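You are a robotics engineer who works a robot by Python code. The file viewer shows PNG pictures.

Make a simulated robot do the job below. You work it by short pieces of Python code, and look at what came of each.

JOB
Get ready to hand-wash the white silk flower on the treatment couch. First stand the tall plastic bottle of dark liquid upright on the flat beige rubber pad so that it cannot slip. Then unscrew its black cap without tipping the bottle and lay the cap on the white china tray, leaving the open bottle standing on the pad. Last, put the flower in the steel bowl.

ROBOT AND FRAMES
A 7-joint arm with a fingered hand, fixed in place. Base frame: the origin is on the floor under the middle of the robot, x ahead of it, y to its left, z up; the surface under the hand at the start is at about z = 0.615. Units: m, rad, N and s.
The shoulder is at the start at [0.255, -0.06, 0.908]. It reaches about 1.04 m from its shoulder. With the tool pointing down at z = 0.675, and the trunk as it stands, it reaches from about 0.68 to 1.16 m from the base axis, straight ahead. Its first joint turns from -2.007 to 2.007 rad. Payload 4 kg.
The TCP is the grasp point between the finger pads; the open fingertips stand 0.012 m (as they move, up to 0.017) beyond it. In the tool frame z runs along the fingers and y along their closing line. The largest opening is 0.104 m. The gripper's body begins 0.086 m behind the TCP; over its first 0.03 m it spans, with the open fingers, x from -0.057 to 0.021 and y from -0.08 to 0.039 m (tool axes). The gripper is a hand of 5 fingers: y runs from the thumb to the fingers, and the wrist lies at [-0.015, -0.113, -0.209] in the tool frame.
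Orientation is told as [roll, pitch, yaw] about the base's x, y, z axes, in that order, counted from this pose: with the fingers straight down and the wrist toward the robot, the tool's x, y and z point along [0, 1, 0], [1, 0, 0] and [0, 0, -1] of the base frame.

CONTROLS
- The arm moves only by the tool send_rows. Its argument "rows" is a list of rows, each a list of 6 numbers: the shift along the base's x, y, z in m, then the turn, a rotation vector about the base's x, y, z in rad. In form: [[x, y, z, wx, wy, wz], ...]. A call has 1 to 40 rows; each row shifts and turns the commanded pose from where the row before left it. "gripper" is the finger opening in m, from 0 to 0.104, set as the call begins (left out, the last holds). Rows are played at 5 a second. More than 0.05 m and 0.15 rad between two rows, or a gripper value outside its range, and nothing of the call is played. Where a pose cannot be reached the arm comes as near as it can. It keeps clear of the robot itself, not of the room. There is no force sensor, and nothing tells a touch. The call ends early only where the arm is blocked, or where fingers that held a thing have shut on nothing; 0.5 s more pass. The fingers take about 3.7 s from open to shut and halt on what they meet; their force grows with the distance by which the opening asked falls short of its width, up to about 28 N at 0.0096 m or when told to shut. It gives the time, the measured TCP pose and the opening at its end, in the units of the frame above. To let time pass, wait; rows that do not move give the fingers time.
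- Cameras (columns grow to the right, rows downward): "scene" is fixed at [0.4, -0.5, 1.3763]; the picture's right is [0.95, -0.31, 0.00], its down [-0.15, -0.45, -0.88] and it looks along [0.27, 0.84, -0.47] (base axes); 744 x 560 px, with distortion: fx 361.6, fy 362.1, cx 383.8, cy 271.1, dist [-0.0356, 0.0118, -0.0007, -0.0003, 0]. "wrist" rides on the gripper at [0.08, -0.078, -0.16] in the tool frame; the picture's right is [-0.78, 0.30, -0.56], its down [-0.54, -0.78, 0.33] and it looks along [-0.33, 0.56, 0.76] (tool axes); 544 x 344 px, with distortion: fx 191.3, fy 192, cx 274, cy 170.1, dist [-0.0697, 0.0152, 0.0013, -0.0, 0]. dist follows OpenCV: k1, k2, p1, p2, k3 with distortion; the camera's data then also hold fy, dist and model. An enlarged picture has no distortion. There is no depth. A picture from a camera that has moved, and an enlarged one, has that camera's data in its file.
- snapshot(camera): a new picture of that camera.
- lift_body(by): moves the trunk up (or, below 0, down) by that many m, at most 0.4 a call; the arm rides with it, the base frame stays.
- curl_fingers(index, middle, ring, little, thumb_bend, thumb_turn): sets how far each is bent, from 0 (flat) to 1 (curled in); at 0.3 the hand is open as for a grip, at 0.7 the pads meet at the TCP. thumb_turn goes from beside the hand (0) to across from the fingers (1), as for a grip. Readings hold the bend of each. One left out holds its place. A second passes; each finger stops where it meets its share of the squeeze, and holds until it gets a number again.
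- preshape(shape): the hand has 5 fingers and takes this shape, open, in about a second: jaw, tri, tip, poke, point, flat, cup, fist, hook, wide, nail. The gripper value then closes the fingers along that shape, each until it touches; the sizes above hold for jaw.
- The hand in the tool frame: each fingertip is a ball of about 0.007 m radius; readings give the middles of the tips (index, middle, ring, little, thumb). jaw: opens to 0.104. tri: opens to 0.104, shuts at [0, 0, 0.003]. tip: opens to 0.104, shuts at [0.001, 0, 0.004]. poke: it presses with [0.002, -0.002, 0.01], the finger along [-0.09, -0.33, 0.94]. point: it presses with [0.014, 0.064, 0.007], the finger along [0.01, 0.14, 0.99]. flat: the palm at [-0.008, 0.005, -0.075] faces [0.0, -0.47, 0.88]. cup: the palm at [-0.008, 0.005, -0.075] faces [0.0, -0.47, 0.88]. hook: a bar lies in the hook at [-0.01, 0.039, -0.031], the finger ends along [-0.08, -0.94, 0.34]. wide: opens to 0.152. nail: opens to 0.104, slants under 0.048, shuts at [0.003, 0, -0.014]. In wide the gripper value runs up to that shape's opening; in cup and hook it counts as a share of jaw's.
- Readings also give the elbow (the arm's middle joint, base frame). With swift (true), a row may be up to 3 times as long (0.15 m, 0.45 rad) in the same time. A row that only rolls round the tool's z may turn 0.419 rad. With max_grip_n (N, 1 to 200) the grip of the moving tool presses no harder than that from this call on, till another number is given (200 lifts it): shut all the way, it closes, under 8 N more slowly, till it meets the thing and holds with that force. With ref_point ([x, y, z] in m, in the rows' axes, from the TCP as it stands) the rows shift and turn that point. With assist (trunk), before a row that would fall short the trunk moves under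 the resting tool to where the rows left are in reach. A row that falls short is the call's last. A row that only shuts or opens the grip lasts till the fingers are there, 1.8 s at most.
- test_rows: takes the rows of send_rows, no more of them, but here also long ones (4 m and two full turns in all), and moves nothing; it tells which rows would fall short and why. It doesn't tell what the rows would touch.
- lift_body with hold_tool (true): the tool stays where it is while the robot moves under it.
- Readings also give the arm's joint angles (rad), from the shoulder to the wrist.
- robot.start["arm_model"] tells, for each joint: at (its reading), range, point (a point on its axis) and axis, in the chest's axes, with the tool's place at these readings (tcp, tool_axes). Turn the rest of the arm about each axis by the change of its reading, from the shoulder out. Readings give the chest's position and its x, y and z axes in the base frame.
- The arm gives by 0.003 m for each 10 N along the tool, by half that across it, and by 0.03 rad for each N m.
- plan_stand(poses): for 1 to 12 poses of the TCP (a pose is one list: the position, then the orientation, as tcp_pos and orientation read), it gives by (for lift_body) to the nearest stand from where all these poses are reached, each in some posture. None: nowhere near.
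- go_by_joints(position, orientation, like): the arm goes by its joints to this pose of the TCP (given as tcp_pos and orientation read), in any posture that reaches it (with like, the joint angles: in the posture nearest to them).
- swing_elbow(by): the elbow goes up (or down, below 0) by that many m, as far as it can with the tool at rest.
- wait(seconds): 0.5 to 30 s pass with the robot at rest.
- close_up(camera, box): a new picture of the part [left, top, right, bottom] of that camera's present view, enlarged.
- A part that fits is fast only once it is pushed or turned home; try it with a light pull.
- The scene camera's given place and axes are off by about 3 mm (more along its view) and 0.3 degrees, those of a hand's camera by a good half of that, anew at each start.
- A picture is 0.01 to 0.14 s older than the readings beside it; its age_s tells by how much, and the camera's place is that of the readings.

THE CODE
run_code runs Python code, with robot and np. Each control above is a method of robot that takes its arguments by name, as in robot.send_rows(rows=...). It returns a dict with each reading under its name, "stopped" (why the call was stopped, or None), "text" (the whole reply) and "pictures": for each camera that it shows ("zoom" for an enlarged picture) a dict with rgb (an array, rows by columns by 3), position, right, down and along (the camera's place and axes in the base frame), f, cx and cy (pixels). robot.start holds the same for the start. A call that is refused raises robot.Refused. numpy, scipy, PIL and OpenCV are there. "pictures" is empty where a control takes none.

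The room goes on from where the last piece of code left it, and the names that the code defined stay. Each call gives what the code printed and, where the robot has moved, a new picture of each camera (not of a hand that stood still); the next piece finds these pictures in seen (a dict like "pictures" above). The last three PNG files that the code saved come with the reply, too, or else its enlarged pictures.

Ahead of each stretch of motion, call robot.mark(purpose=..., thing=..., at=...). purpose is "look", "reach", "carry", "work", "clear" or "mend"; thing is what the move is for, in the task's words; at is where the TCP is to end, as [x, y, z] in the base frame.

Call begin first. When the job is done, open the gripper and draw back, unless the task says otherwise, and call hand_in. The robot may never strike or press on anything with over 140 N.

Request:
begin()

```text
The code runs in /workdir/runs/start0.
t: 0.0
tcp_pos: [0.7267, 0.1244, 0.9904]
orientation: [-0.001, 0.002, -0.001]
finger_gap: 0.1039
shape: jaw
bend: [0.3, 0.3, 0.3, 0.3, 0.3, 0.97]
fingertips: [[0.0064, 0.0584, 0.0036], [-0.0104, 0.0592, 0.0042], [-0.0281, 0.0591, -0.0002], [-0.0433, 0.0577, -0.0196], [0.0006, -0.0582, 0.002]]
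joint angles: [-1.923, 0.222, -1.649, 2.028, 0.033, 0.515, 0.321]
elbow: [0.2601, 0.037, 1.3212]
trunk travel left (down, up): [-0.443, 0.467]
chest position: [0.2571, -0.0003, 0.9068]
chest axes: [[1.0, -0.0004, -0.0009], [0.0004, 1.0, -0.0001], [0.0009, 0.0001, 1.0]]
at 0 s; pictures: scene, wrist
```

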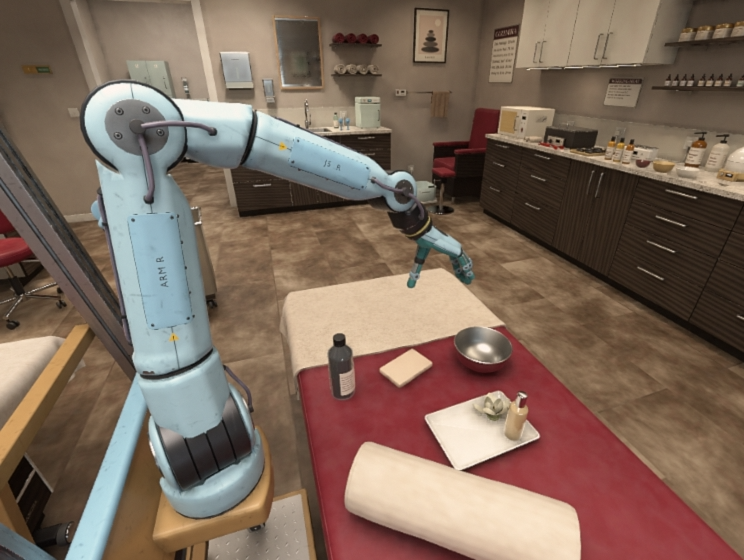

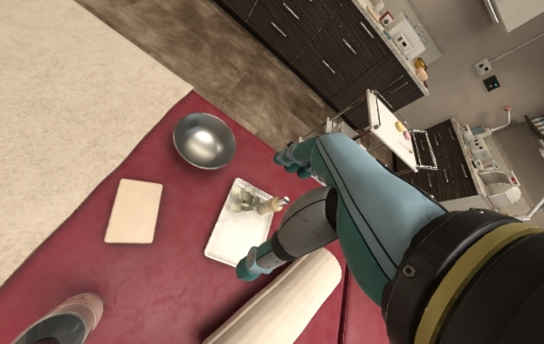

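```python
import pprint
s=robot.start
for k,v in s.items():
    if k!='pictures': print(k, v)
for c,p in s['pictures'].items():
    print(c,{k:v for k,v in p.items() if k!='rgb'})
from PIL import Image
z1=robot.close_up(camera='scene',box=[310,320,450,425])
z2=robot.close_up(camera='scene',box=[415,370,555,475])
z3=robot.close_up(camera='scene',box=[420,305,540,395])
print(z1['text']); print({k:v for k,v in z1['pictures']['zoom'].items() if k!='rgb'}, z1['pictures']['zoom']['rgb'].shape)
```

```text
stopped None
text t: 0.0
tcp_pos: [0.7267, 0.1244, 0.9904]
orientation: [-0.001, 0.002, -0.001]
finger_gap: 0.1039
shape: jaw
bend: [0.3, 0.3, 0.3, 0.3, 0.3, 0.97]
fingertips: [[0.0064, 0.0584, 0.0036], [-0.0104, 0.0592, 0.0042], [-0.0281, 0.0591, -0.0002], [-0.0433, 0.0577, -0.0196], [0.0006, -0.0582, 0.002]]
joint angles: [-1.923, 0.222, -1.649, 2.028, 0.033, 0.515, 0.321]
elbow: [0.2601, 0.037, 1.3212]
trunk travel left (down, up): [-0.443, 0.467]
chest position: [0.2571, -0.0003, 0.9068]
chest axes: [[1.0, -0.0004, -0.0009], [0.0004, 1.0, -0.0001], [0.0009, 0.0001, 1.0]]
t 0.0
tcp_pos [0.7267, 0.1244, 0.9904]
orientation [-0.001, 0.002, -0.001]
finger_gap 0.1039
shape jaw
bend [0.3, 0.3, 0.3, 0.3, 0.3, 0.97]
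fingertips [[0.0064, 0.0584, 0.0036], [-0.0104, 0.0592, 0.0042], [-0.0281, 0.0591, -0.0002], [-0.0433, 0.0577, -0.0196], [0.0006, -0.0582, 0.002]]
joint angles [-1.923, 0.222, -1.649, 2.028, 0.033, 0.515, 0.321]
elbow [0.2601, 0.037, 1.3212]
trunk travel left (down, up) [-0.443, 0.467]
chest position [0.2571, -0.0003, 0.9068]
chest axes [[1.0, -0.0004, -0.0009], [0.0004, 1.0, -0.0001], [0.0009, 0.0001, 1.0]]
arm_model {'at': [-1.9237, 0.22218, -1.64881, 2.02737, 0.03368, 0.51435, 0.32062], 'range': [[-1.95477, 1.95477], [-0.31416, 2.70526], [-2.56563, 2.56563], [0.03491, 2.56563], [-2.86234, 2.86234], [-2.00713, 2.00713], [-3.00197, 3.00197]], 'point': [[-0.0007, -0.0601, -0.0994], [-0.0008, -0.0601, 0.0006], [-0.0106, -0.0338, 0.1247], [0.0051, 0.0384, 0.4149], [0.1272, 0.0692, 0.4005], [0.3566, 0.1087, 0.2947], [0.3988, 0.1087, 0.2388]], 'axis': [[0.0009, 0.0001, -1.0], [-0.9383, -0.3457, -0.0009], [-0.077, 0.2066, 0.9754], [-0.2629, 0.9395, -0.2197], [0.8972, 0.1543, -0.4138], [-0.2508, 0.9493, -0.1898], [0.6024, -0.0005, -0.7982]], 'slides': [False, False, False, False, False, False, False], 'tcp': [0.4702, 0.1236, 0.0855], 'tool_axes': [[0.0008, 1.0, 0.0], [1.0, -0.0008, 0.0007], [0.0007, 0.0, -1.0]]}
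scene {'position': array([ 0.4   , -0.5   ,  1.3763]), 'right': array([ 0.9505, -0.3109,  0.    ]), 'down': array([-0.1463, -0.4473, -0.8823]), 'along': array([ 0.2743,  0.8386, -0.4707]), 'f': 361.6, 'cx': 383.8, 'cy': 271.1, 'fy': 362.1, 'dist': array([-0.0356,  0.0118, -0.0007, -0.0003,  0.    ]), 'model': 'radial', 'age_s': 0.032}
wrist {'position': array([0.6488, 0.204 , 1.1526]), 'right': array([ 0.2961, -0.7761,  0.5568]), 'down': array([-0.7778, -0.5342, -0.331 ]), 'along': array([ 0.5543, -0.3351, -0.7619]), 'f': 191.3, 'cx': 274.0, 'cy': 170.1, 'fy': 192.0, 'dist': array([-0.0697,  0.0152,  0.0013, -0.    ,  0.    ]), 'model': 'radial', 'age_s': 0.018}
5.27 times; it has an f, cx and cy of its own
{'position': array([ 0.4   , -0.5   ,  1.3763]), 'right': array([ 0.9505, -0.3109,  0.    ]), 'down': array([-0.1463, -0.4473, -0.8823]), 'along': array([ 0.2743,  0.8386, -0.4707]), 'f': 1907.0, 'cx': 391.9, 'cy': -255.3, 'age_s': 0.032} (564, 744, 3)
at 0 s; pictures: 002_zoom.png, 003_zoom.png, 004_zoom.png
```

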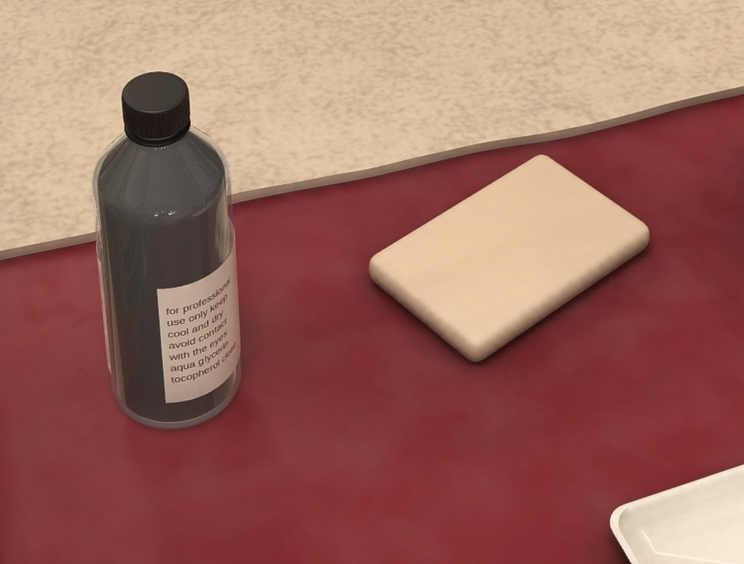

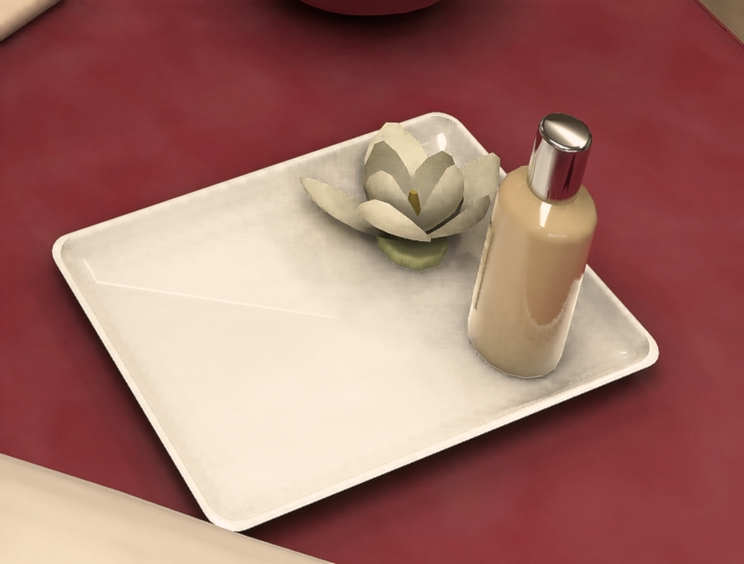

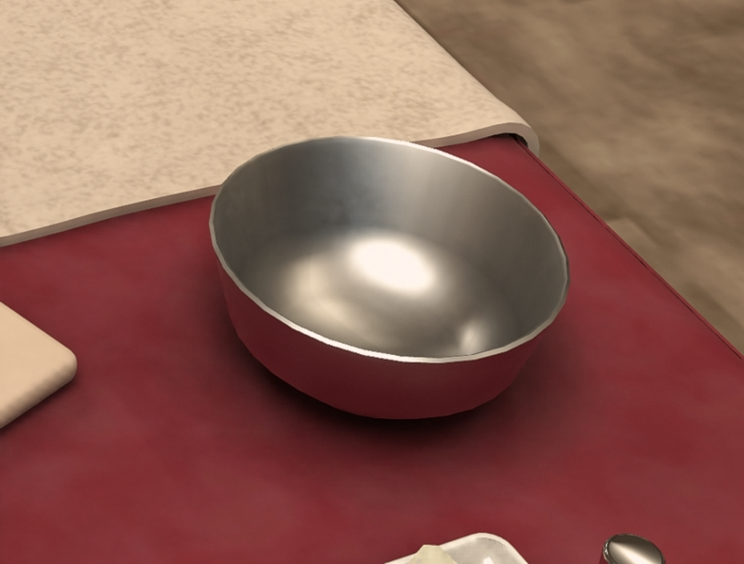

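```python
w1=robot.close_up(camera='wrist',box=[70,160,200,260])
w2=robot.close_up(camera='wrist',box=[190,165,320,275])
w3=robot.close_up(camera='wrist',box=[0,260,130,344])
w4=robot.close_up(camera='wrist',box=[150,100,260,180])
for i,w in enumerate([w1,w2,w3]):
    p=w['pictures']['zoom']; print({k:v for k,v in p.items() if k!='rgb'}, p['rgb'].shape)
    Image.fromarray(p['rgb']).save(f'w{i+1}.png')
```

```text
{'position': array([0.6488, 0.204 , 1.1526]), 'right': array([ 0.2961, -0.7761,  0.5568]), 'down': array([-0.7778, -0.5342, -0.331 ]), 'along': array([ 0.5543, -0.3351, -0.7619]), 'f': 617.5, 'cx': 746.9, 'cy': 35.8, 'age_s': 0.018} (346, 544, 3)
{'position': array([0.6488, 0.204 , 1.1526]), 'right': array([ 0.2961, -0.7761,  0.5568]), 'down': array([-0.7778, -0.5342, -0.331 ]), 'along': array([ 0.5543, -0.3351, -0.7619]), 'f': 585.8, 'cx': 332.5, 'cy': 15.7, 'age_s': 0.018} (346, 544, 3)
{'position': array([0.6488, 0.204 , 1.1526]), 'right': array([ 0.2961, -0.7761,  0.5568]), 'down': array([-0.7778, -0.5342, -0.331 ]), 'along': array([ 0.5543, -0.3351, -0.7619]), 'f': 708.6, 'cx': 1101.2, 'cy': -347.6, 'age_s': 0.018} (346, 544, 3)
at 0 s; pictures: w1.png, w2.png, w3.png
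```

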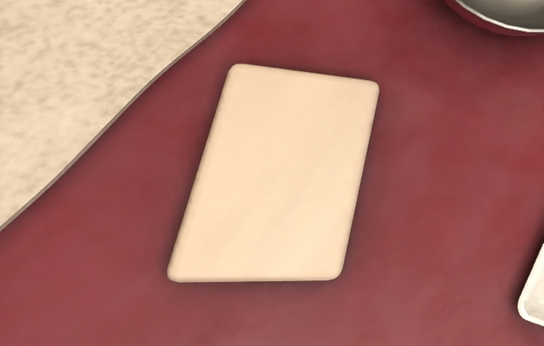

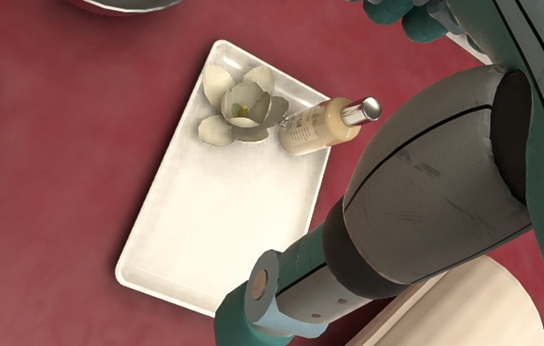

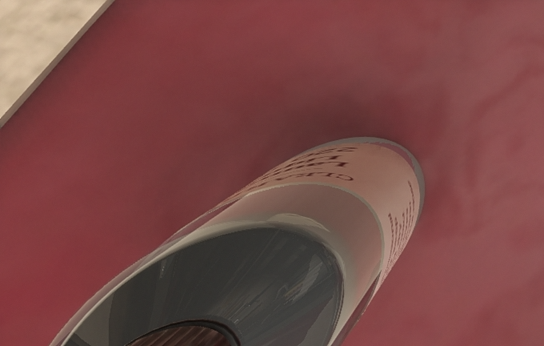

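```python
import cv2
from scipy.spatial.transform import Rotation as Rot
from scipy.optimize import least_squares
np.set_printoptions(precision=4,suppress=True)
def P(r): 
    return r['pictures']['zoom'] if 'pictures' in r else r
def ray(p,u,v):
    p=P(p)
    if 'dist' in p and p.get('dist') is not None:
        K=np.array([[p['f'],0,p['cx']],[0,p.get('fy',p['f']),p['cy']],[0,0,1]])
        x,y=cv2.undistortPoints(np.array([[[u,v]]],float),K,np.array(p['dist']))[0,0]
    else:
        x=(u-p['cx'])/p['f']; y=(v-p['cy'])/p.get('fy',p['f'])
    d=x*np.array(p['right'])+y*np.array(p['down'])+np.array(p['along'])
    return np.array(p['position']),d/np.linalg.norm(d)
def onz(p,u,v,z):
    o,d=ray(p,u,v); return o+d*(z-o[2])/d[2]
def proj(p,X):
    p=P(p); X=np.atleast_2d(X)-np.array(p['position'])
    c=np.stack([X@p['right'],X@p['down'],X@p['along']],1)
    x=c[:,0]/c[:,2]; y=c[:,1]/c[:,2]
    if p.get('dist') is not None:
        k1,k2,p1,p2,k3=p['dist']; r2=x*x+y*y; k=1+k1*r2+k2*r2*r2+k3*r2**3
        x,y=x*k+2*p1*x*y+p2*(r2+2*x*x), y*k+p1*(r2+2*y*y)+2*p2*x*y
    return np.stack([p['f']*x+p['cx'],p.get('fy',p['f'])*y+p['cy']],1)
def tri(*obs):
    A=np.zeros((3,3));b=np.zeros(3);L=[]
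    for p,u,v in obs:
        o,d=ray(p,u,v);M=np.eye(3)-np.outer(d,d);A+=M;b+=M@o;L.append((o,M))
    X=np.linalg.solve(A,b)
    return X,[round(float(np.linalg.norm(M@(X-o))),4) for o,M in L]
# pad corners top
for a,b in [((541,154),(231,63)),((651,232),(381,83)),((476,350),(340,279)),((367,261),(166,281))]:
    print('pad',tri((z1,*a),(w1,*b)))
print('tray far corner',tri((z2,447,110),(w2,217,39)))
print('tray left corner',tri((z2,52,240),(w2,114,280)))
print('flower stamen top',tri((z2,414,191),(w2,245,110)))
print('lotion cap top',tri((z2,566,131),(w2,372,108)))
print('bottle base', onz(z1,176,430,0.615), onz(w3,400,143,0.615))
```

```text
pad (array([0.7668, 0.3299, 0.6137]), [0.0003, 0.0003])
pad (array([0.8009, 0.2446, 0.6163]), [0.0012, 0.0012])
pad (array([0.6717, 0.1894, 0.6186]), [0.0006, 0.0006])
pad (array([0.6371, 0.2728, 0.6167]), [0.0009, 0.0009])
tray far corner (array([0.9276, 0.082 , 0.6216]), [0.0002, 0.0002])
tray left corner (array([0.6939, 0.0683, 0.6247]), [0.0014, 0.0014])
flower stamen top (array([0.8695, 0.0292, 0.6385]), [0.0004, 0.0004])
lotion cap top (array([ 0.8827, -0.0412,  0.7479]), [0.0013, 0.0013])
bottle base [0.5103 0.1891 0.615 ] [0.5522 0.226  0.615 ]
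at 0 s; pictures: none, as the robot has not moved
```

```python
zb=robot.close_up(camera='scene',box=[295,328,391,404])
zp=robot.close_up(camera='scene',box=[370,340,442,394])
zc=robot.close_up(camera='scene',box=[315,328,363,364])
for r in (zb,zp,zc): print(r['text'],{k:v for k,v in P(r).items() if k in('f','cx','cy')},P(r)['rgb'].shape)
```

```text
7.35 times; it has an f, cx and cy of its own {'f': 2657.4, 'cx': 673.8, 'cy': -418.0} (564, 744, 3)
10.28 times; it has an f, cx and cy of its own {'f': 3717.4, 'cx': 141.9, 'cy': -706.8} (564, 744, 3)
15.05 times; it has an f, cx and cy of its own {'f': 5441.5, 'cx': 1047.9, 'cy': -846.7} (564, 744, 3)
at 0 s; pictures: 009_zoom.png, 010_zoom.png, 011_zoom.png
```

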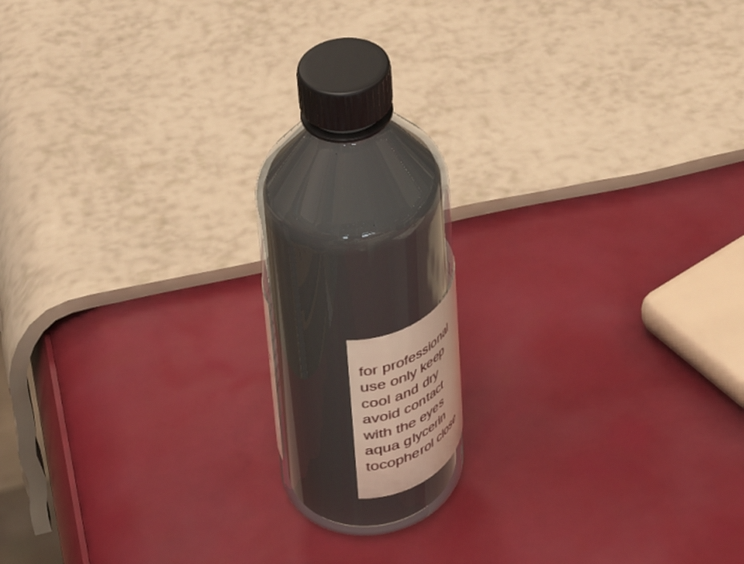

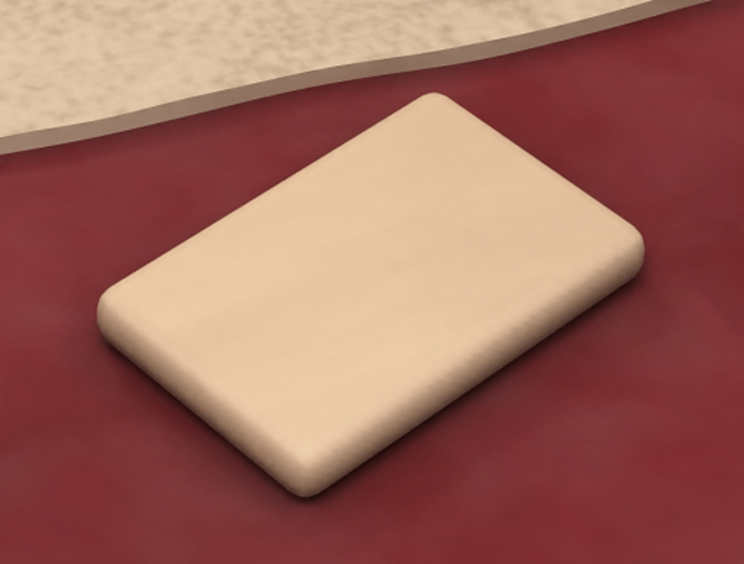

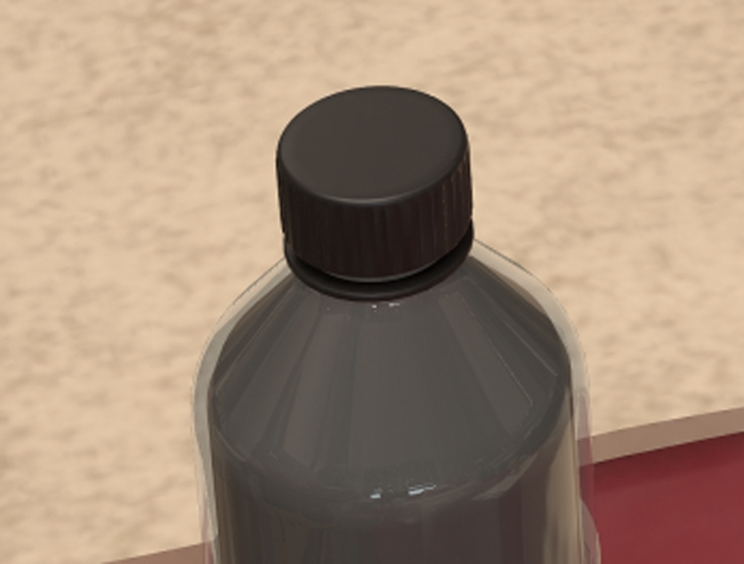

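```python
from scipy.spatial import ConvexHull
def circ(c,r,z,n=180):
    a=np.linspace(0,2*np.pi,n,endpoint=False)
    return np.stack([c[0]+r*np.cos(a),c[1]+r*np.sin(a),np.full(n,z)],1)
def sdist(poly,pts):
    h=ConvexHull(poly); E=h.equations
    return (np.asarray(pts,float)@E[:,:2].T+E[:,2]).max(1)
# pad silhouettes
def padmask(p,seed):
    im=P(p)['rgb'].astype(int); m=((im[...,1]>0.55*im[...,0])&(im[...,1]>45)).astype(np.uint8)
    n,l=cv2.connectedComponents(m); m=(l==l[seed[1],seed[0]]).astype(np.uint8)
    c=max(cv2.findContours(m,cv2.RETR_EXTERNAL,cv2.CHAIN_APPROX_NONE)[0],key=len)[:,0].astype(float)
    return c[::4]
cp1=padmask(zp,(370,280));cp2=padmask(w1,(280,170))
sph=np.array([[np.cos(e)*np.cos(a),np.cos(e)*np.sin(a),np.sin(e)] for e in np.linspace(-np.pi/2,np.pi/2,13) for a in np.linspace(0,2*np.pi,24,endpoint=False)])
def box(x):
    cx,cy,zt,yaw,a,b,h,r=x
    C=np.array([[i*(a-r),j*(b-r),k] for i in(-1,1) for j in(-1,1) for k in(-r,-h+r)])
    V=(C[:,None]+r*sph[None]).reshape(-1,3)
    return V@Rot.from_euler('z',yaw).as_matrix().T+[cx,cy,zt]
def res(x):
    V=box(x); return np.r_[(sdist(proj(zp,V),cp1)+.5)/3.4,(sdist(proj(w1,V),cp2)+.5)/1.4]
o=least_squares(res,[0.72,0.26,0.62,0.4,0.07,0.046,0.015,0.005],x_scale=0.01,loss='soft_l1')
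print('pad',o.x,np.std(o.fun)); padfit=o.x
zs=padfit[2]-padfit[6]
for zs in (0.605,0.61,0.615):
    base=[(285,492),(297,513),(325,530),(365,537),(405,531),(440,511),(459,485),(464,460)]
    side=[(257,200),(259,235),(451,200)]
    wb=[(362,137),(390,140),(412,154),(424,178),(424,205),(330,143)]
    def rb(x):
        V=np.r_[circ(x,x[2],zs+0.003),circ(x,x[2],zs+0.15)]
        return np.r_[sdist(proj(zb,V),base+side)/2.6,sdist(proj(w3,V),wb)/2.2]
    o=least_squares(rb,[0.52,0.22,0.035]);print(zs,o.x,o.fun)
    cap=[(380,86),(340,91),(300,113),(278,150),(420,92),(455,112),(469,145),(280,205),(472,200)]
    front=[(372,281),(320,272),(430,268)]
    bx=o.x
    def rc(x):
        V=np.r_[circ(bx[:2]+x[3]*np.array([1,-.17]),x[0],x[1]-0.0007),circ(bx[:2]+x[3]*np.array([1,-.17]),x[0],x[2])]
        return sdist(proj(zc,V),cap+front)/5.8
    o=least_squares(rc,[0.017,0.8,0.78,0]);print('  cap',o.x,o.fun)
```

```text
pad [0.7148 0.257  0.6197 0.4    0.0772 0.0475 0.0139 0.0069] 10.682693511204356
0.605 [0.518  0.2296 0.0336] [-0.083   0.6006  0.5329  0.8378  1.5505  1.8974  1.801   1.6083 -0.8272
 -0.3063  1.7967  0.0651 -0.7241 -2.1756 -2.6744 -1.8334  0.6692]
  cap [0.016  0.798  0.7815 0.0009] [ 0.0658  0.2425 -0.0831 -0.1857 -0.1063 -0.1666  0.0873  0.1779  0.008
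 -0.035  -0.0585  0.0941]
0.61 [0.5176 0.2277 0.0343] [-0.3038  1.2161  1.7789  2.3513  2.9915  2.9359  2.1282  1.0409 -1.8178
 -1.2889  0.9619  1.1933  0.0463 -2.2484 -4.1292 -4.0861  1.9228]
  cap [0.016  0.7995 0.7831 0.0009] [ 0.0658  0.2425 -0.0831 -0.1857 -0.1063 -0.1666  0.0873  0.1779  0.008
 -0.035  -0.0585  0.0941]
0.615 [0.5172 0.2257 0.0351] [-0.38    1.8773  2.9809  3.7897  4.3673  3.9522  2.5209  0.6209 -2.8853
 -2.3479  0.0533  2.3204  0.8333 -2.2144 -5.5184 -6.4275  3.1758]
  cap [0.0159 0.8011 0.7847 0.001 ] [ 0.0658  0.2425 -0.0831 -0.1857 -0.1063 -0.1666  0.0873  0.1779  0.008
 -0.035  -0.0585  0.0941]
at 0 s; pictures: none, as the robot has not moved
```

```python
def overlay(p,ptsets,name,scale=1):
    im=P(p)['rgb'].copy()
    if scale!=1: im=cv2.resize(im,None,fx=scale,fy=scale,interpolation=cv2.INTER_CUBIC)
    cols=[(0,255,0),(0,128,255),(255,255,0),(255,0,255),(0,255,255)]
    for i,pts in enumerate(ptsets):
        for u,v in pts:
            if abs(u)<5000 and abs(v)<5000: cv2.circle(im,(int(round((u+.5)*scale-.5)),int(round((v+.5)*scale-.5))),1,cols[i%5],-1)
    Image.fromarray(im).save(name)
overlay(zp,[cp1],'a.png');overlay(w1,[cp2],'b.png')
def rb(x):
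    V=np.r_[circ(x,x[2],x[3]+0.003),circ(x,x[2],x[3]+0.15)]
    return np.r_[sdist(proj(zb,V),base+side)/2.6,sdist(proj(w3,V),wb)/2.2]
o=least_squares(rb,[0.52,0.22,0.035,0.6]);print(o.x,o.fun)
```

```text
[0.5182 0.2309 0.0331 0.6016] [ 0.1456  0.1899 -0.3633 -0.26    0.5112  1.1773  1.6395  2.1053 -0.1976
  0.3183  2.3517 -0.6758 -1.2063 -2.0433 -1.6616 -0.3507 -0.153 ]
at 0 s; pictures: a.png, b.png
```

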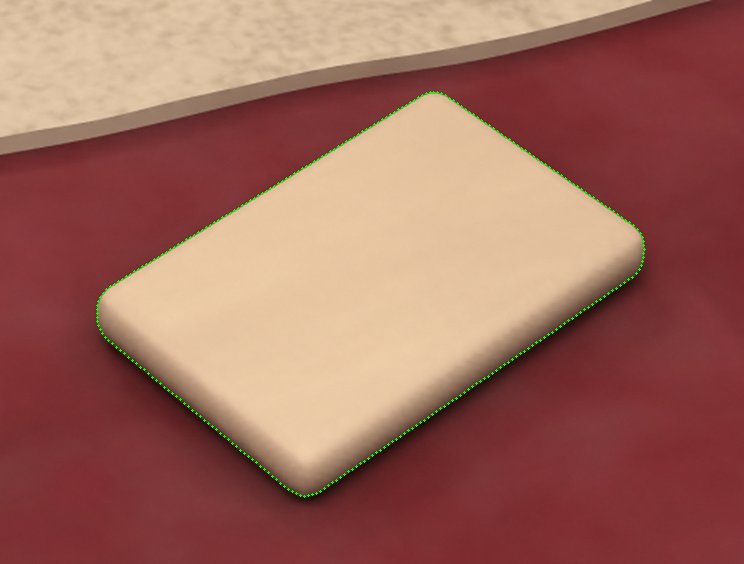

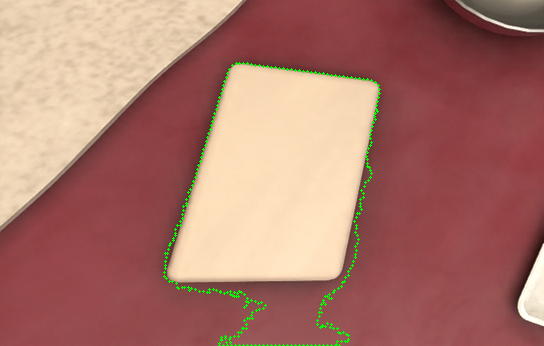

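```python
im=P(w1)['rgb'].astype(int); m=(im[...,1]>115).astype(np.uint8)
n,l=cv2.connectedComponents(m); m=(l==l[170,280]).astype(np.uint8)
cp2=max(cv2.findContours(m,cv2.RETR_EXTERNAL,cv2.CHAIN_APPROX_NONE)[0],key=len)[:,0].astype(float)[::2]
o=least_squares(res,[0.72,0.26,0.62,0.4,0.07,0.046,0.015,0.005],x_scale=0.01,loss='soft_l1')
print('pad',o.x,np.std(o.fun)); padfit=o.x
overlay(zp,[proj(zp,box(padfit))],'a.png');overlay(w1,[proj(w1,box(padfit))],'b.png')
Image.fromarray(P(w4)['rgb']).save('c.png')
print([m for m in dir(robot) if not m.startswith('_')])
```

```text
pad [0.7196 0.26   0.6196 0.3997 0.0721 0.0464 0.0172 0.008 ] 0.2594206571443266
['Refused', 'start']
at 0 s; pictures: a.png, b.png, c.png
```

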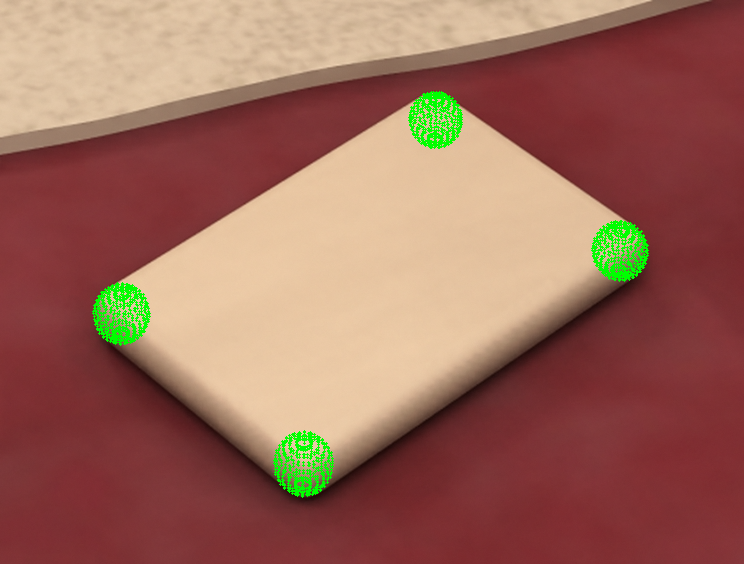

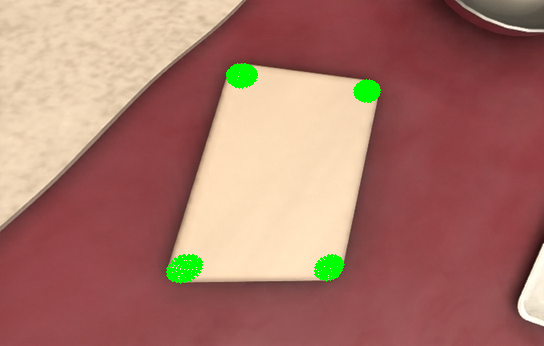

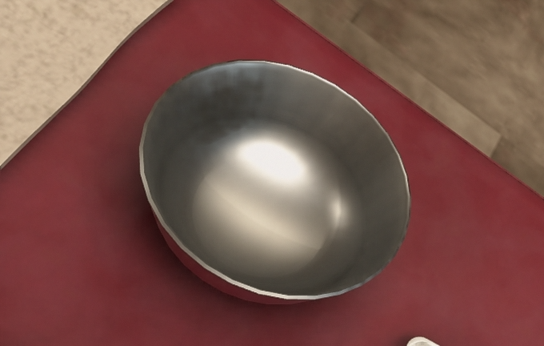

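```python
AM=s['arm_model']; Q0=np.array(AM['at']); RG=np.array(AM['range']); PT=np.array(AM['point']); AX=np.array(AM['axis']); AX/=np.linalg.norm(AX,axis=1)[:,None]
T0=np.array(AM['tcp']); TA=np.array(AM['tool_axes']).T
R0=np.array([[0,1,0],[1,0,0],[0,0,-1.]]).T
def Rof(o): return Rot.from_euler('xyz',o).as_matrix()@R0
def oof(R): return Rot.from_matrix(R@R0.T).as_euler('xyz')
CH=np.array(s['chest position'])
def rod(a,t):
    K=np.array([[0,-a[2],a[1]],[a[2],0,-a[0]],[-a[1],a[0],0]]); return np.eye(3)+np.sin(t)*K+(1-np.cos(t))*K@K
def fk(q,ch=CH,jac=False):
    R=np.eye(3);t=np.array(ch,float);pts=[];axs=[]
    for i in range(7):
        pts.append(R@PT[i]+t);axs.append(R@AX[i])
        Ri=rod(AX[i],q[i]-Q0[i]); t=t+R@(PT[i]-Ri@PT[i]); R=R@Ri
    p=R@T0+t; Rt=R@TA; pts=np.array(pts);axs=np.array(axs)
    if jac: return p,Rt,pts,np.r_[np.cross(axs,p-pts).T,axs.T]
    return p,Rt,pts
print(fk(np.zeros(7),jac=True))
def ikstep(q,p,R,ch,it=30,mid=0.02):
    q=q.copy()
    for k in range(it):
        pp,RR,_,J=fk(q,ch,True)
        e=np.r_[p-pp,Rot.from_matrix(R@RR.T).as_rotvec()]
        Jp=J.T@np.linalg.inv(J@J.T+1e-5*np.eye(6))
        u=(q-RG.mean(1))/(RG[:,1]-RG[:,0])*2
        dq=Jp@e-(mid*(np.eye(7)-Jp@J)@(u**7) if k<it-5 else 0)
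        n=np.abs(dq).max()
        if n>0.2: dq*=0.2/n
        q=np.clip(q+dq,RG[:,0],RG[:,1])
    pp,RR,_=fk(q,ch)
    return q,np.linalg.norm(p-pp),Rot.from_matrix(R@RR.T).magnitude()
p0=np.array(s['tcp_pos'])
B=np.array([0.519,0.231,0.797]);PD=np.array([0.7196,0.26,0.815])
for y0 in (0,-0.8,-1.3,-1.8,-2.3):
    rows=[list(B+[0,0,0.07]-p0)+[0,0,y0],[0,0,-0.07,0,0,0],[0,0,0.05,0,0,0],list(PD-B+[0,0,-0.02])+[0,0,0],[0,0,-0.03,0,0,0]]+[[0,0,0,0,0,0.3]]*26
    r=robot.test_rows(rows=rows); print(y0,r['text'])
```

```text
(array([ 0.2906, -0.0456,  1.9428]), array([[-0.0001, -0.7993,  0.6009],
       [ 1.    , -0.0002, -0.0001],
       [ 0.0002,  0.6009,  0.7993]]), array([[ 0.2564, -0.0604,  0.8074],
       [ 0.2563, -0.0604,  0.9074],
       [ 0.2562, -0.0604,  1.0346],
       [ 0.296 , -0.0605,  1.3314],
       [ 0.2558, -0.0605,  1.4517],
       [ 0.2555, -0.0605,  1.7073],
       [ 0.2554, -0.0605,  1.7774]]), array([[ 0.0149,  1.0354, -0.0149,  0.6114, -0.015 ,  0.2355, -0.015 ],
       [-0.0352,  0.0001,  0.0353,  0.0001,  0.0353,  0.    ,  0.0354],
       [ 0.    , -0.0343, -0.    ,  0.0054, -0.    , -0.0351, -0.    ],
       [ 0.0009, -0.0001, -0.001 , -0.0001, -0.0011, -0.0002, -0.0012],
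       [ 0.0001,  1.    , -0.0001,  1.    , -0.0002,  1.    , -0.0002],
       [-1.    ,  0.0001,  1.    ,  0.0002,  1.    ,  0.0002,  1.    ]]))
0 would fall short: row 20, 21, 22, 23, 24, 25, 26, 27, 28, 29, 30, 31 (row 20: joint 6, 7 at its end (1 is at the shoulder); short by 0.001 m and 0.087 rad; another posture of the arm reaches the last pose; with assist the robot looks for a place from which the rows are in reach)
fingertips at the last pose, as now bent (base frame): [[0.716, 0.318, 0.814], [0.733, 0.318, 0.813], [0.75, 0.317, 0.817], [0.765, 0.314, 0.836], [0.716, 0.2, 0.815]]
-0.8 would fall short: row 23, 24, 25, 26, 27, 28, 29, 30, 31 (row 23: joint 6, 7 at its end (1 is at the shoulder); short by 0.003 m and 0.175 rad; another posture of the arm reaches the last pose; with assist the robot looks for a place from which the rows are in reach)
fingertips at the last pose, as now bent (base frame): [[0.759, 0.302, 0.814], [0.771, 0.29, 0.813], [0.782, 0.277, 0.817], [0.79, 0.264, 0.836], [0.674, 0.221, 0.815]]
-1.3 would fall short: row 25, 26, 27, 28, 29, 30, 31 (row 25: joint 6, 7 at its end (1 is at the shoulder); short by 0.001 m and 0.279 rad; another posture of the arm reaches the last pose; with assist the robot looks for a place from which the rows are in reach)
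fingertips at the last pose, as now bent (base frame): [[0.774, 0.278, 0.814], [0.779, 0.261, 0.813], [0.783, 0.245, 0.817], [0.784, 0.23, 0.836], [0.661, 0.247, 0.815]]
-1.8 would fall short: row 26, 27, 28, 29, 30, 31 (row 26: joint 6, 7 at its end (1 is at the shoulder); short by 0.001 m and 0.07 rad; another posture of the arm reaches the last pose; with assist the robot looks for a place from which the rows are in reach)
fingertips at the last pose, as now bent (base frame): [[0.776, 0.249, 0.814], [0.772, 0.232, 0.813], [0.768, 0.216, 0.817], [0.762, 0.202, 0.836], [0.662, 0.276, 0.815]]
-2.3 would fall short: row 28, 29, 30, 31 (row 28: joint 6, 7 at its end (1 is at the shoulder); short by 0.003 m and 0.175 rad; another posture of the arm reaches the last pose; with assist the robot looks for a place from which the rows are in reach)
fingertips at the last pose, as now bent (base frame): [[0.764, 0.223, 0.814], [0.753, 0.21, 0.813], [0.741, 0.198, 0.817], [0.729, 0.189, 0.836], [0.677, 0.301, 0.815]]
at 0 s; pictures: scene, wrist
```

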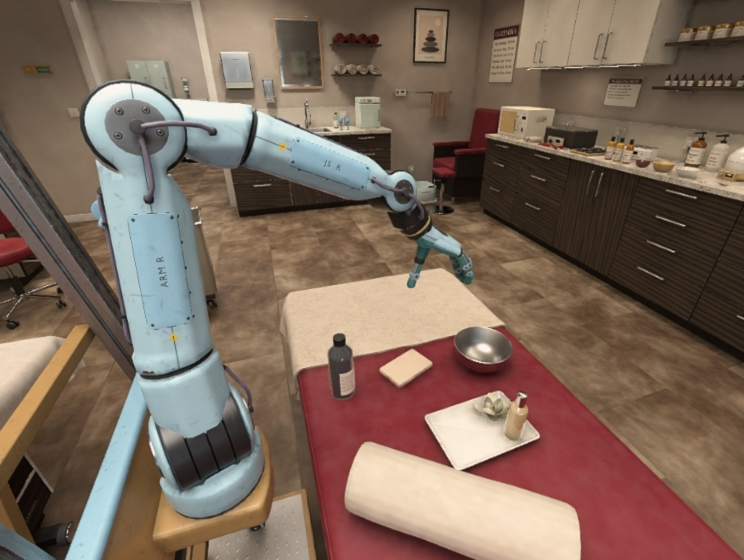

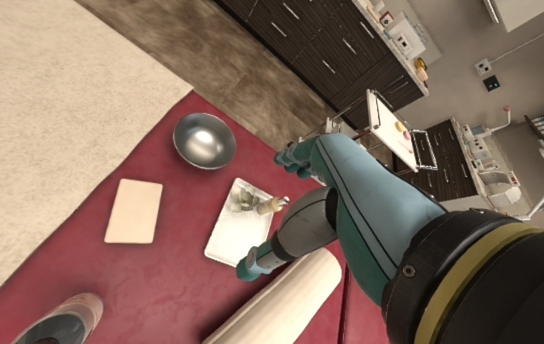

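```python
def Rz(a): return Rot.from_euler('z',a).as_matrix()
def sim(q,poses,ch=CH,show=1):
    for i,(p,R) in enumerate(poses):
        q,e,er=ikstep(q,p,R,ch)
        if show and (i%show==0 or i==len(poses)-1):
            pts=fk(q,ch)[2]; print(i,np.round(p,3),np.round(oof(R),2),np.round(q,2),'elb',np.round(pts[3],2),'wr',np.round(pts[5],2),round(e,4),round(er,3))
    return q
y0=-2.0
poses=[(p0+(B+[0,0,0.07]-p0)*t,Rz(y0*t)@R0) for t in np.linspace(0,1,15)]+[(B,Rz(y0)@R0)]+[(B+(PD-B)*t,Rz(y0)@R0) for t in np.linspace(0,1,5)]+[(PD,Rz(a)@R0) for a in np.arange(y0,4.5,0.15)]
sim(Q0,poses,show=2)
# bowl rim
r1=[(340,136),(280,146),(230,180),(210,225),(228,280),(290,328),(380,358),(440,362),(510,350),(555,318),(569,275),(545,220),(490,175),(410,143)]
r2=[(250,61),(195,72),(155,105),(140,155),(155,215),(205,272),(280,297),(340,294),(390,262),(410,200),(392,142),(345,93),(295,68)]
def rr(x):
    V=circ(x,x[2],x[3]); return np.r_[sdist(proj(z3,V),r1)/2,sdist(proj(w4,V),r2)/1.4]
o=least_squares(rr,[0.97,0.26,0.085,0.66]);print('bowl',o.x,np.std(o.fun)); bowl=o.x
print('tray corners',[onz(z2,*c,0.622) for c in [(50,240),(450,107),(665,360),(224,537)]])
print('lotion base',onz(z2,516,340,0.607),'flower base',onz(z2,412,245,0.61))
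```

```text
0 [0.727 0.124 0.99 ] [0. 0. 0.] [-1.92  0.24 -1.65  2.03  0.07  0.51  0.29] elb [0.26 0.04 1.32] wr [0.61 0.11 1.2 ] 0.0 0.0
2 [0.697 0.14  0.973] [ 0.    0.   -0.29] [-1.95  0.5  -1.73  2.07  0.24  0.61  0.47] elb [0.22 0.14 1.28] wr [0.58 0.16 1.18] 0.0 0.0
4 [0.667 0.155 0.955] [ 0.    0.   -0.57] [-1.94  0.75 -1.77  2.07  0.37  0.78  0.65] elb [0.19 0.22 1.22] wr [0.56 0.2  1.16] 0.0 0.0
6 [0.638 0.17  0.938] [ 0.    0.   -0.86] [-1.92  0.97 -1.81  2.04  0.47  1.01  0.84] elb [0.18 0.28 1.15] wr [0.55 0.25 1.15] 0.0 0.0
8 [0.608 0.185 0.92 ] [ 0.    0.   -1.14] [-1.89  1.15 -1.84  2.    0.53  1.26  1.04] elb [0.17 0.31 1.09] wr [0.55 0.28 1.13] 0.0 0.0
10 [0.578 0.201 0.902] [ 0.    0.   -1.43] [-1.87  1.26 -1.86  1.96  0.56  1.5   1.25] elb [0.18 0.33 1.05] wr [0.55 0.31 1.11] 0.0 0.0
12 [0.549 0.216 0.885] [ 0.    0.   -1.71] [-1.85  1.32 -1.84  1.93  0.59  1.7   1.48] elb [0.18 0.34 1.02] wr [0.55 0.33 1.09] 0.0 0.0
14 [0.519 0.231 0.867] [ 0.  0. -2.] [-1.86  1.31 -1.79  1.92  0.62  1.85  1.77] elb [0.18 0.34 1.02] wr [0.55 0.34 1.08] 0.0 0.0
16 [0.519 0.231 0.797] [ 0.  0. -2.] [-1.87  1.33 -1.63  1.98  0.71  1.73  1.85] elb [0.17 0.34 1.01] wr [0.55 0.34 1.01] 0.0 0.0
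18 [0.619 0.246 0.806] [ 0.  0. -2.] [-1.62  1.26 -1.53  1.72  0.66  1.71  1.91] elb [0.28 0.35 1.04] wr [0.65 0.35 1.02] 0.0 0.0
20 [0.72  0.26  0.815] [ 0.  0. -2.] [-1.36  1.23 -1.41  1.39  0.62  1.76  1.99] elb [0.38 0.32 1.04] wr [0.75 0.37 1.02] 0.0 0.0
22 [0.72  0.26  0.815] [ 0.    0.   -1.85] [-1.4   1.19 -1.36  1.43  0.54  1.65  1.91] elb [0.36 0.32 1.06] wr [0.74 0.37 1.02] 0.0 0.0
24 [0.72  0.26  0.815] [ 0.    0.   -1.55] [-1.48  1.13 -1.34  1.53  0.46  1.43  1.7 ] elb [0.33 0.32 1.08] wr [0.7  0.37 1.02] 0.0 0.0
26 [0.72  0.26  0.815] [ 0.    0.   -1.25] [-1.55  1.06 -1.31  1.65  0.4   1.19  1.51] elb [0.3  0.31 1.1 ] wr [0.67 0.36 1.02] 0.0 0.0
28 [0.72  0.26  0.815] [ 0.    0.   -0.95] [-1.6   0.97 -1.27  1.77  0.33  0.94  1.31] elb [0.28 0.3  1.14] wr [0.64 0.34 1.02] 0.0 0.0
30 [0.72  0.26  0.815] [ 0.    0.   -0.65] [-1.62  0.86 -1.21  1.88  0.26  0.68  1.12] elb [0.28 0.27 1.17] wr [0.62 0.32 1.02] 0.0 0.0
32 [0.72  0.26  0.815] [ 0.    0.   -0.35] [-1.59  0.72 -1.11  1.98  0.18  0.44  0.92] elb [0.29 0.23 1.22] wr [0.61 0.28 1.02] 0.0 0.0
34 [0.72  0.26  0.815] [ 0.    0.   -0.05] [-1.47  0.57 -0.95  2.06  0.08  0.23  0.7 ] elb [0.31 0.18 1.25] wr [0.61 0.25 1.02] 0.0 0.0
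36 [0.72  0.26  0.815] [0.   0.   0.25] [-1.19  0.42 -0.64  2.11 -0.02  0.09  0.44] elb [0.35 0.12 1.28] wr [0.61 0.22 1.02] 0.0 0.0
38 [0.72  0.26  0.815] [0.   0.   0.55] [-0.63  0.35 -0.05  2.12 -0.13  0.03  0.17] elb [0.41 0.05 1.29] wr [0.63 0.19 1.02] 0.0 0.0
40 [0.72  0.26  0.815] [0.   0.   0.85] [-0.03  0.42  0.59  2.09 -0.26  0.08 -0.1 ] elb [ 0.46 -0.03  1.28] wr [0.66 0.16 1.02] 0.0 0.0
42 [0.72  0.26  0.815] [0.   0.   1.15] [ 0.29  0.6   0.96  2.02 -0.37  0.23 -0.36] elb [ 0.51 -0.1   1.25] wr [0.69 0.15 1.02] 0.0 0.0
44 [0.72  0.26  0.815] [0.   0.   1.45] [ 0.41  0.79  1.16  1.93 -0.44  0.44 -0.62] elb [ 0.56 -0.15  1.19] wr [0.72 0.15 1.02] 0.0 0.0
46 [0.72  0.26  0.815] [0.   0.   1.75] [ 0.42  0.95  1.28  1.83 -0.48  0.69 -0.87] elb [ 0.59 -0.17  1.14] wr [0.75 0.15 1.02] 0.0 0.0
48 [0.72  0.26  0.815] [0.   0.   2.05] [ 0.38  1.07  1.35  1.71 -0.5   0.94 -1.11] elb [ 0.62 -0.16  1.1 ] wr [0.79 0.17 1.02] 0.0 0.0
50 [0.72  0.26  0.815] [0.   0.   2.35] [ 0.32  1.15  1.38  1.59 -0.51  1.18 -1.34] elb [ 0.64 -0.14  1.07] wr [0.81 0.19 1.02] 0.0 0.0
52 [0.72  0.26  0.815] [0.   0.   2.65] [ 0.23  1.2   1.4   1.48 -0.52  1.41 -1.56] elb [ 0.65 -0.11  1.06] wr [0.83 0.22 1.02] 0.0 0.0
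54 [0.72  0.26  0.815] [0.   0.   2.95] [ 0.15  1.21  1.38  1.39 -0.55  1.6  -1.79] elb [ 0.66 -0.08  1.05] wr [0.83 0.25 1.02] 0.0 0.0
56 [0.72  0.26  0.815] [ 0.    0.   -3.03] [ 0.07  1.2   1.34  1.32 -0.58  1.76 -2.04] elb [ 0.66 -0.05  1.05] wr [0.83 0.29 1.02] 0.0 0.0
58 [0.72  0.26  0.815] [ 0.    0.   -2.73] [-0.01  1.17  1.28  1.29 -0.63  1.87 -2.31] elb [ 0.65 -0.02  1.06] wr [0.82 0.32 1.02] 0.0 0.0
60 [0.72  0.26  0.815] [ 0.    0.   -2.43] [-0.07  1.13  1.21  1.3  -0.71  1.94 -2.58] elb [0.64 0.   1.08] wr [0.8  0.35 1.02] 0.0 0.0
62 [0.72  0.26  0.815] [ 0.    0.   -2.13] [-0.1   1.09  1.18  1.35 -0.82  1.96 -2.84] elb [0.63 0.02 1.09] wr [0.77 0.36 1.02] 0.0 0.0
64 [0.72  0.26  0.815] [ 0.    0.   -1.83] [-0.09  1.13  1.29  1.43 -1.02  2.01 -3.  ] elb [0.64 0.01 1.08] wr [0.73 0.37 1.02] 0.0036 0.032
bowl [0.9496 0.2175 0.0859 0.6743] 1.4191299495550038
tray corners [array([0.6954, 0.0704, 0.622 ]), array([0.9298, 0.083 , 0.622 ]), array([ 0.9346, -0.0775,  0.622 ]), array([ 0.7035, -0.0897,  0.622 ])]
lotion base [ 0.886  -0.0385  0.607 ] flower base [0.8684 0.0213 0.61  ]
at 0 s; pictures: none, as the robot has not moved
```

```python
from scipy.interpolate import CubicSpline, PchipInterpolator
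cmd_p=np.array(s['tcp_pos']); cmd_R=Rof([0,0,0]); last=s
def ease(n,ramp=3):
    v=np.array([min(1,(i+1)/(ramp+1),(n-i)/(ramp+1)) for i in range(n)]); return np.cumsum(v)/v.sum()
def plan(pts,R1=None,v=0.035,w=0.14,ramp=2,rwin=(0,1),corner=0.03):
    """rounded polyline from the commanded pose through pts, turning to R1 (matrix or rotvec) on the way"""
    W=[cmd_p.copy()]+[np.array(p,float) for p in pts]; path=[W[0]]
    for i in range(1,len(W)-1):
        a,b,c=W[i-1],W[i],W[i+1]; la,lc=np.linalg.norm(a-b),np.linalg.norm(c-b)
        A=b+(a-b)/la*min(corner,la/2); C=b+(c-b)/lc*min(corner,lc/2)
        path+=[(1-t)**2*A+2*t*(1-t)*b+t*t*C for t in np.linspace(0,1,12)]
    path=np.array(path+[W[-1]]); L=np.r_[0,np.cumsum(np.linalg.norm(np.diff(path,axis=0),axis=1))]
    rv=np.zeros(3) if R1 is None else (np.array(R1,float) if np.ndim(R1)==1 else Rot.from_matrix(R1@cmd_R.T).as_rotvec())
    for n in range(1,200):
        e=np.r_[0,ease(n,ramp)]
        X=np.stack([np.interp(e*L[-1],L,path[:,k]) for k in range(3)],1)
        f=np.clip((e-rwin[0])/(rwin[1]-rwin[0]),0,1)
        rows=np.c_[np.diff(X,axis=0),np.outer(np.diff(f),rv)]
        if np.linalg.norm(rows[:,:3],axis=1).max()<=v and np.linalg.norm(rows[:,3:],axis=1).max()<=w: return rows
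def send(rows,**k):
    global cmd_p,cmd_R,last
    rows=np.array(rows,float)
    r=robot.send_rows(rows=rows.tolist(),**k); last=r
    for x in rows: cmd_p=cmd_p+x[:3]; cmd_R=Rot.from_rotvec(x[3:]).as_matrix()@cmd_R
    print(r['text']); print('STOPPED',r['stopped'],'cmd',cmd_p,oof(cmd_R),'err',np.array(r['tcp_pos'])-cmd_p)
    return r
Y0=-2.0; Rg=Rz(Y0)@R0
capoff=np.array([-0.002,0,0])
hover=B+[0,0,0.05]-Rg@capoff
rows=plan([hover],[0,0,Y0]); print(len(rows),robot.test_rows(rows=rows.tolist())['text'])
robot.mark(purpose='reach',thing='tall plastic bottle of dark liquid',at=(B-Rg@capoff).tolist())
print(robot.preshape(shape='tri')['text'])
r=send(rows,gripper=0.062)
```

```text
17 every row is in reach
fingertips at the last pose, as now bent (base frame): [[0.502, 0.175, 0.846], [0.486, 0.181, 0.845], [0.47, 0.188, 0.849], [0.457, 0.196, 0.868], [0.545, 0.284, 0.847]]
t: 0.9
tcp_pos: [0.7276, 0.1255, 0.9922]
orientation: [-0.001, 0.002, -0.001]
finger_gap: 0.1022
shape: tri
bend: [0.31, 0.3, 0.92, 0.92, 0.3, 0.97]
fingertips: [[0.0092, 0.0579, 0.0022], [-0.0082, 0.0592, 0.0046], [-0.0254, -0.0078, -0.0496], [-0.0362, -0.0089, -0.0559], [0.0006, -0.0582, 0.002]]
joint angles: [-1.922, 0.223, -1.646, 2.026, 0.035, 0.515, 0.321]
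elbow: [0.2608, 0.0386, 1.3206]
trunk travel left (down, up): [-0.443, 0.467]
chest position: [0.2571, -0.0002, 0.9068]
chest axes: [[1.0, 0.0, -0.0009], [0.0, 1.0, -0.0001], [0.0009, 0.0001, 1.0]]
t: 7.5
tcp_pos: [0.5197, 0.2298, 0.8487]
orientation: [0.0, -0.002, -1.997]
finger_gap: 0.0616
shape: tri
bend: [0.46, 0.46, 0.95, 0.96, 0.47, 1.0]
fingertips: [[0.0087, 0.0383, 0.0041], [-0.0095, 0.0381, 0.0039], [-0.0249, -0.0064, -0.0548], [-0.0357, -0.0081, -0.0623], [0.0001, -0.0384, 0.003]]
joint angles: [-1.55, 0.499, -0.796, 1.937, 0.093, 1.454, 2.667]
elbow: [0.2872, 0.1663, 1.2687]
joints allow a turn about the tool's z of: [0.698, -5.934]
trunk travel left (down, up): [-0.443, 0.467]
chest position: [0.2571, 0.0002, 0.9063]
chest axes: [[1.0, 0.0, -0.0008], [0.0, 1.0, -0.0005], [0.0008, 0.0005, 1.0]]
STOPPED None cmd [0.5208 0.2302 0.847 ] [ 0.  0. -2.] err [-0.0011 -0.0004  0.0017]
at 7 s; pictures: scene, wrist
```

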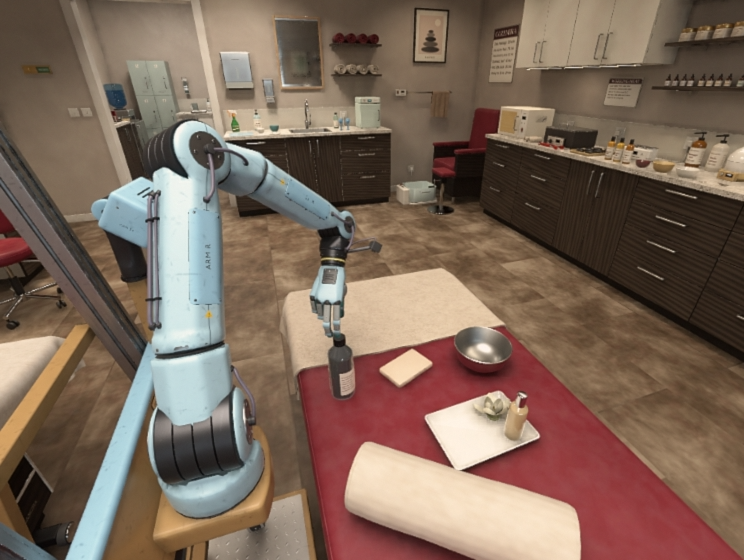

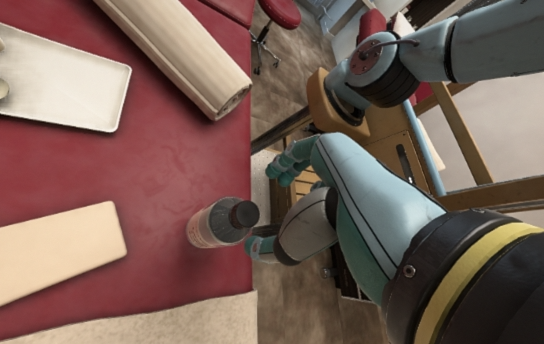

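```python
def tips(r=None):
    r=r or last; return np.array(r['fingertips'])@Rof(r['orientation']).T+np.array(r['tcp_pos'])
wa=robot.close_up(camera='wrist',box=[175,185,290,265])
za=robot.close_up(camera='scene',box=[300,305,376,362])
wt=robot.close_up(camera='wrist',box=[190,145,350,265])
hoverread=last; seen1=seen
overlay(wa,[proj(wa,circ(B,0.016,B[2],60)),proj(wa,circ(B,0.016,B[2]-0.0165,60)),proj(wa,circ(B,0.033,0.605,60))],'a.png',2)
overlay(za,[proj(za,circ(B,0.016,B[2],60)),proj(za,tips())],'b.png')
overlay(wt,[proj(wt,tips())],'c.png',2)
```

```text
at 7 s; pictures: a.png, b.png, c.png
```

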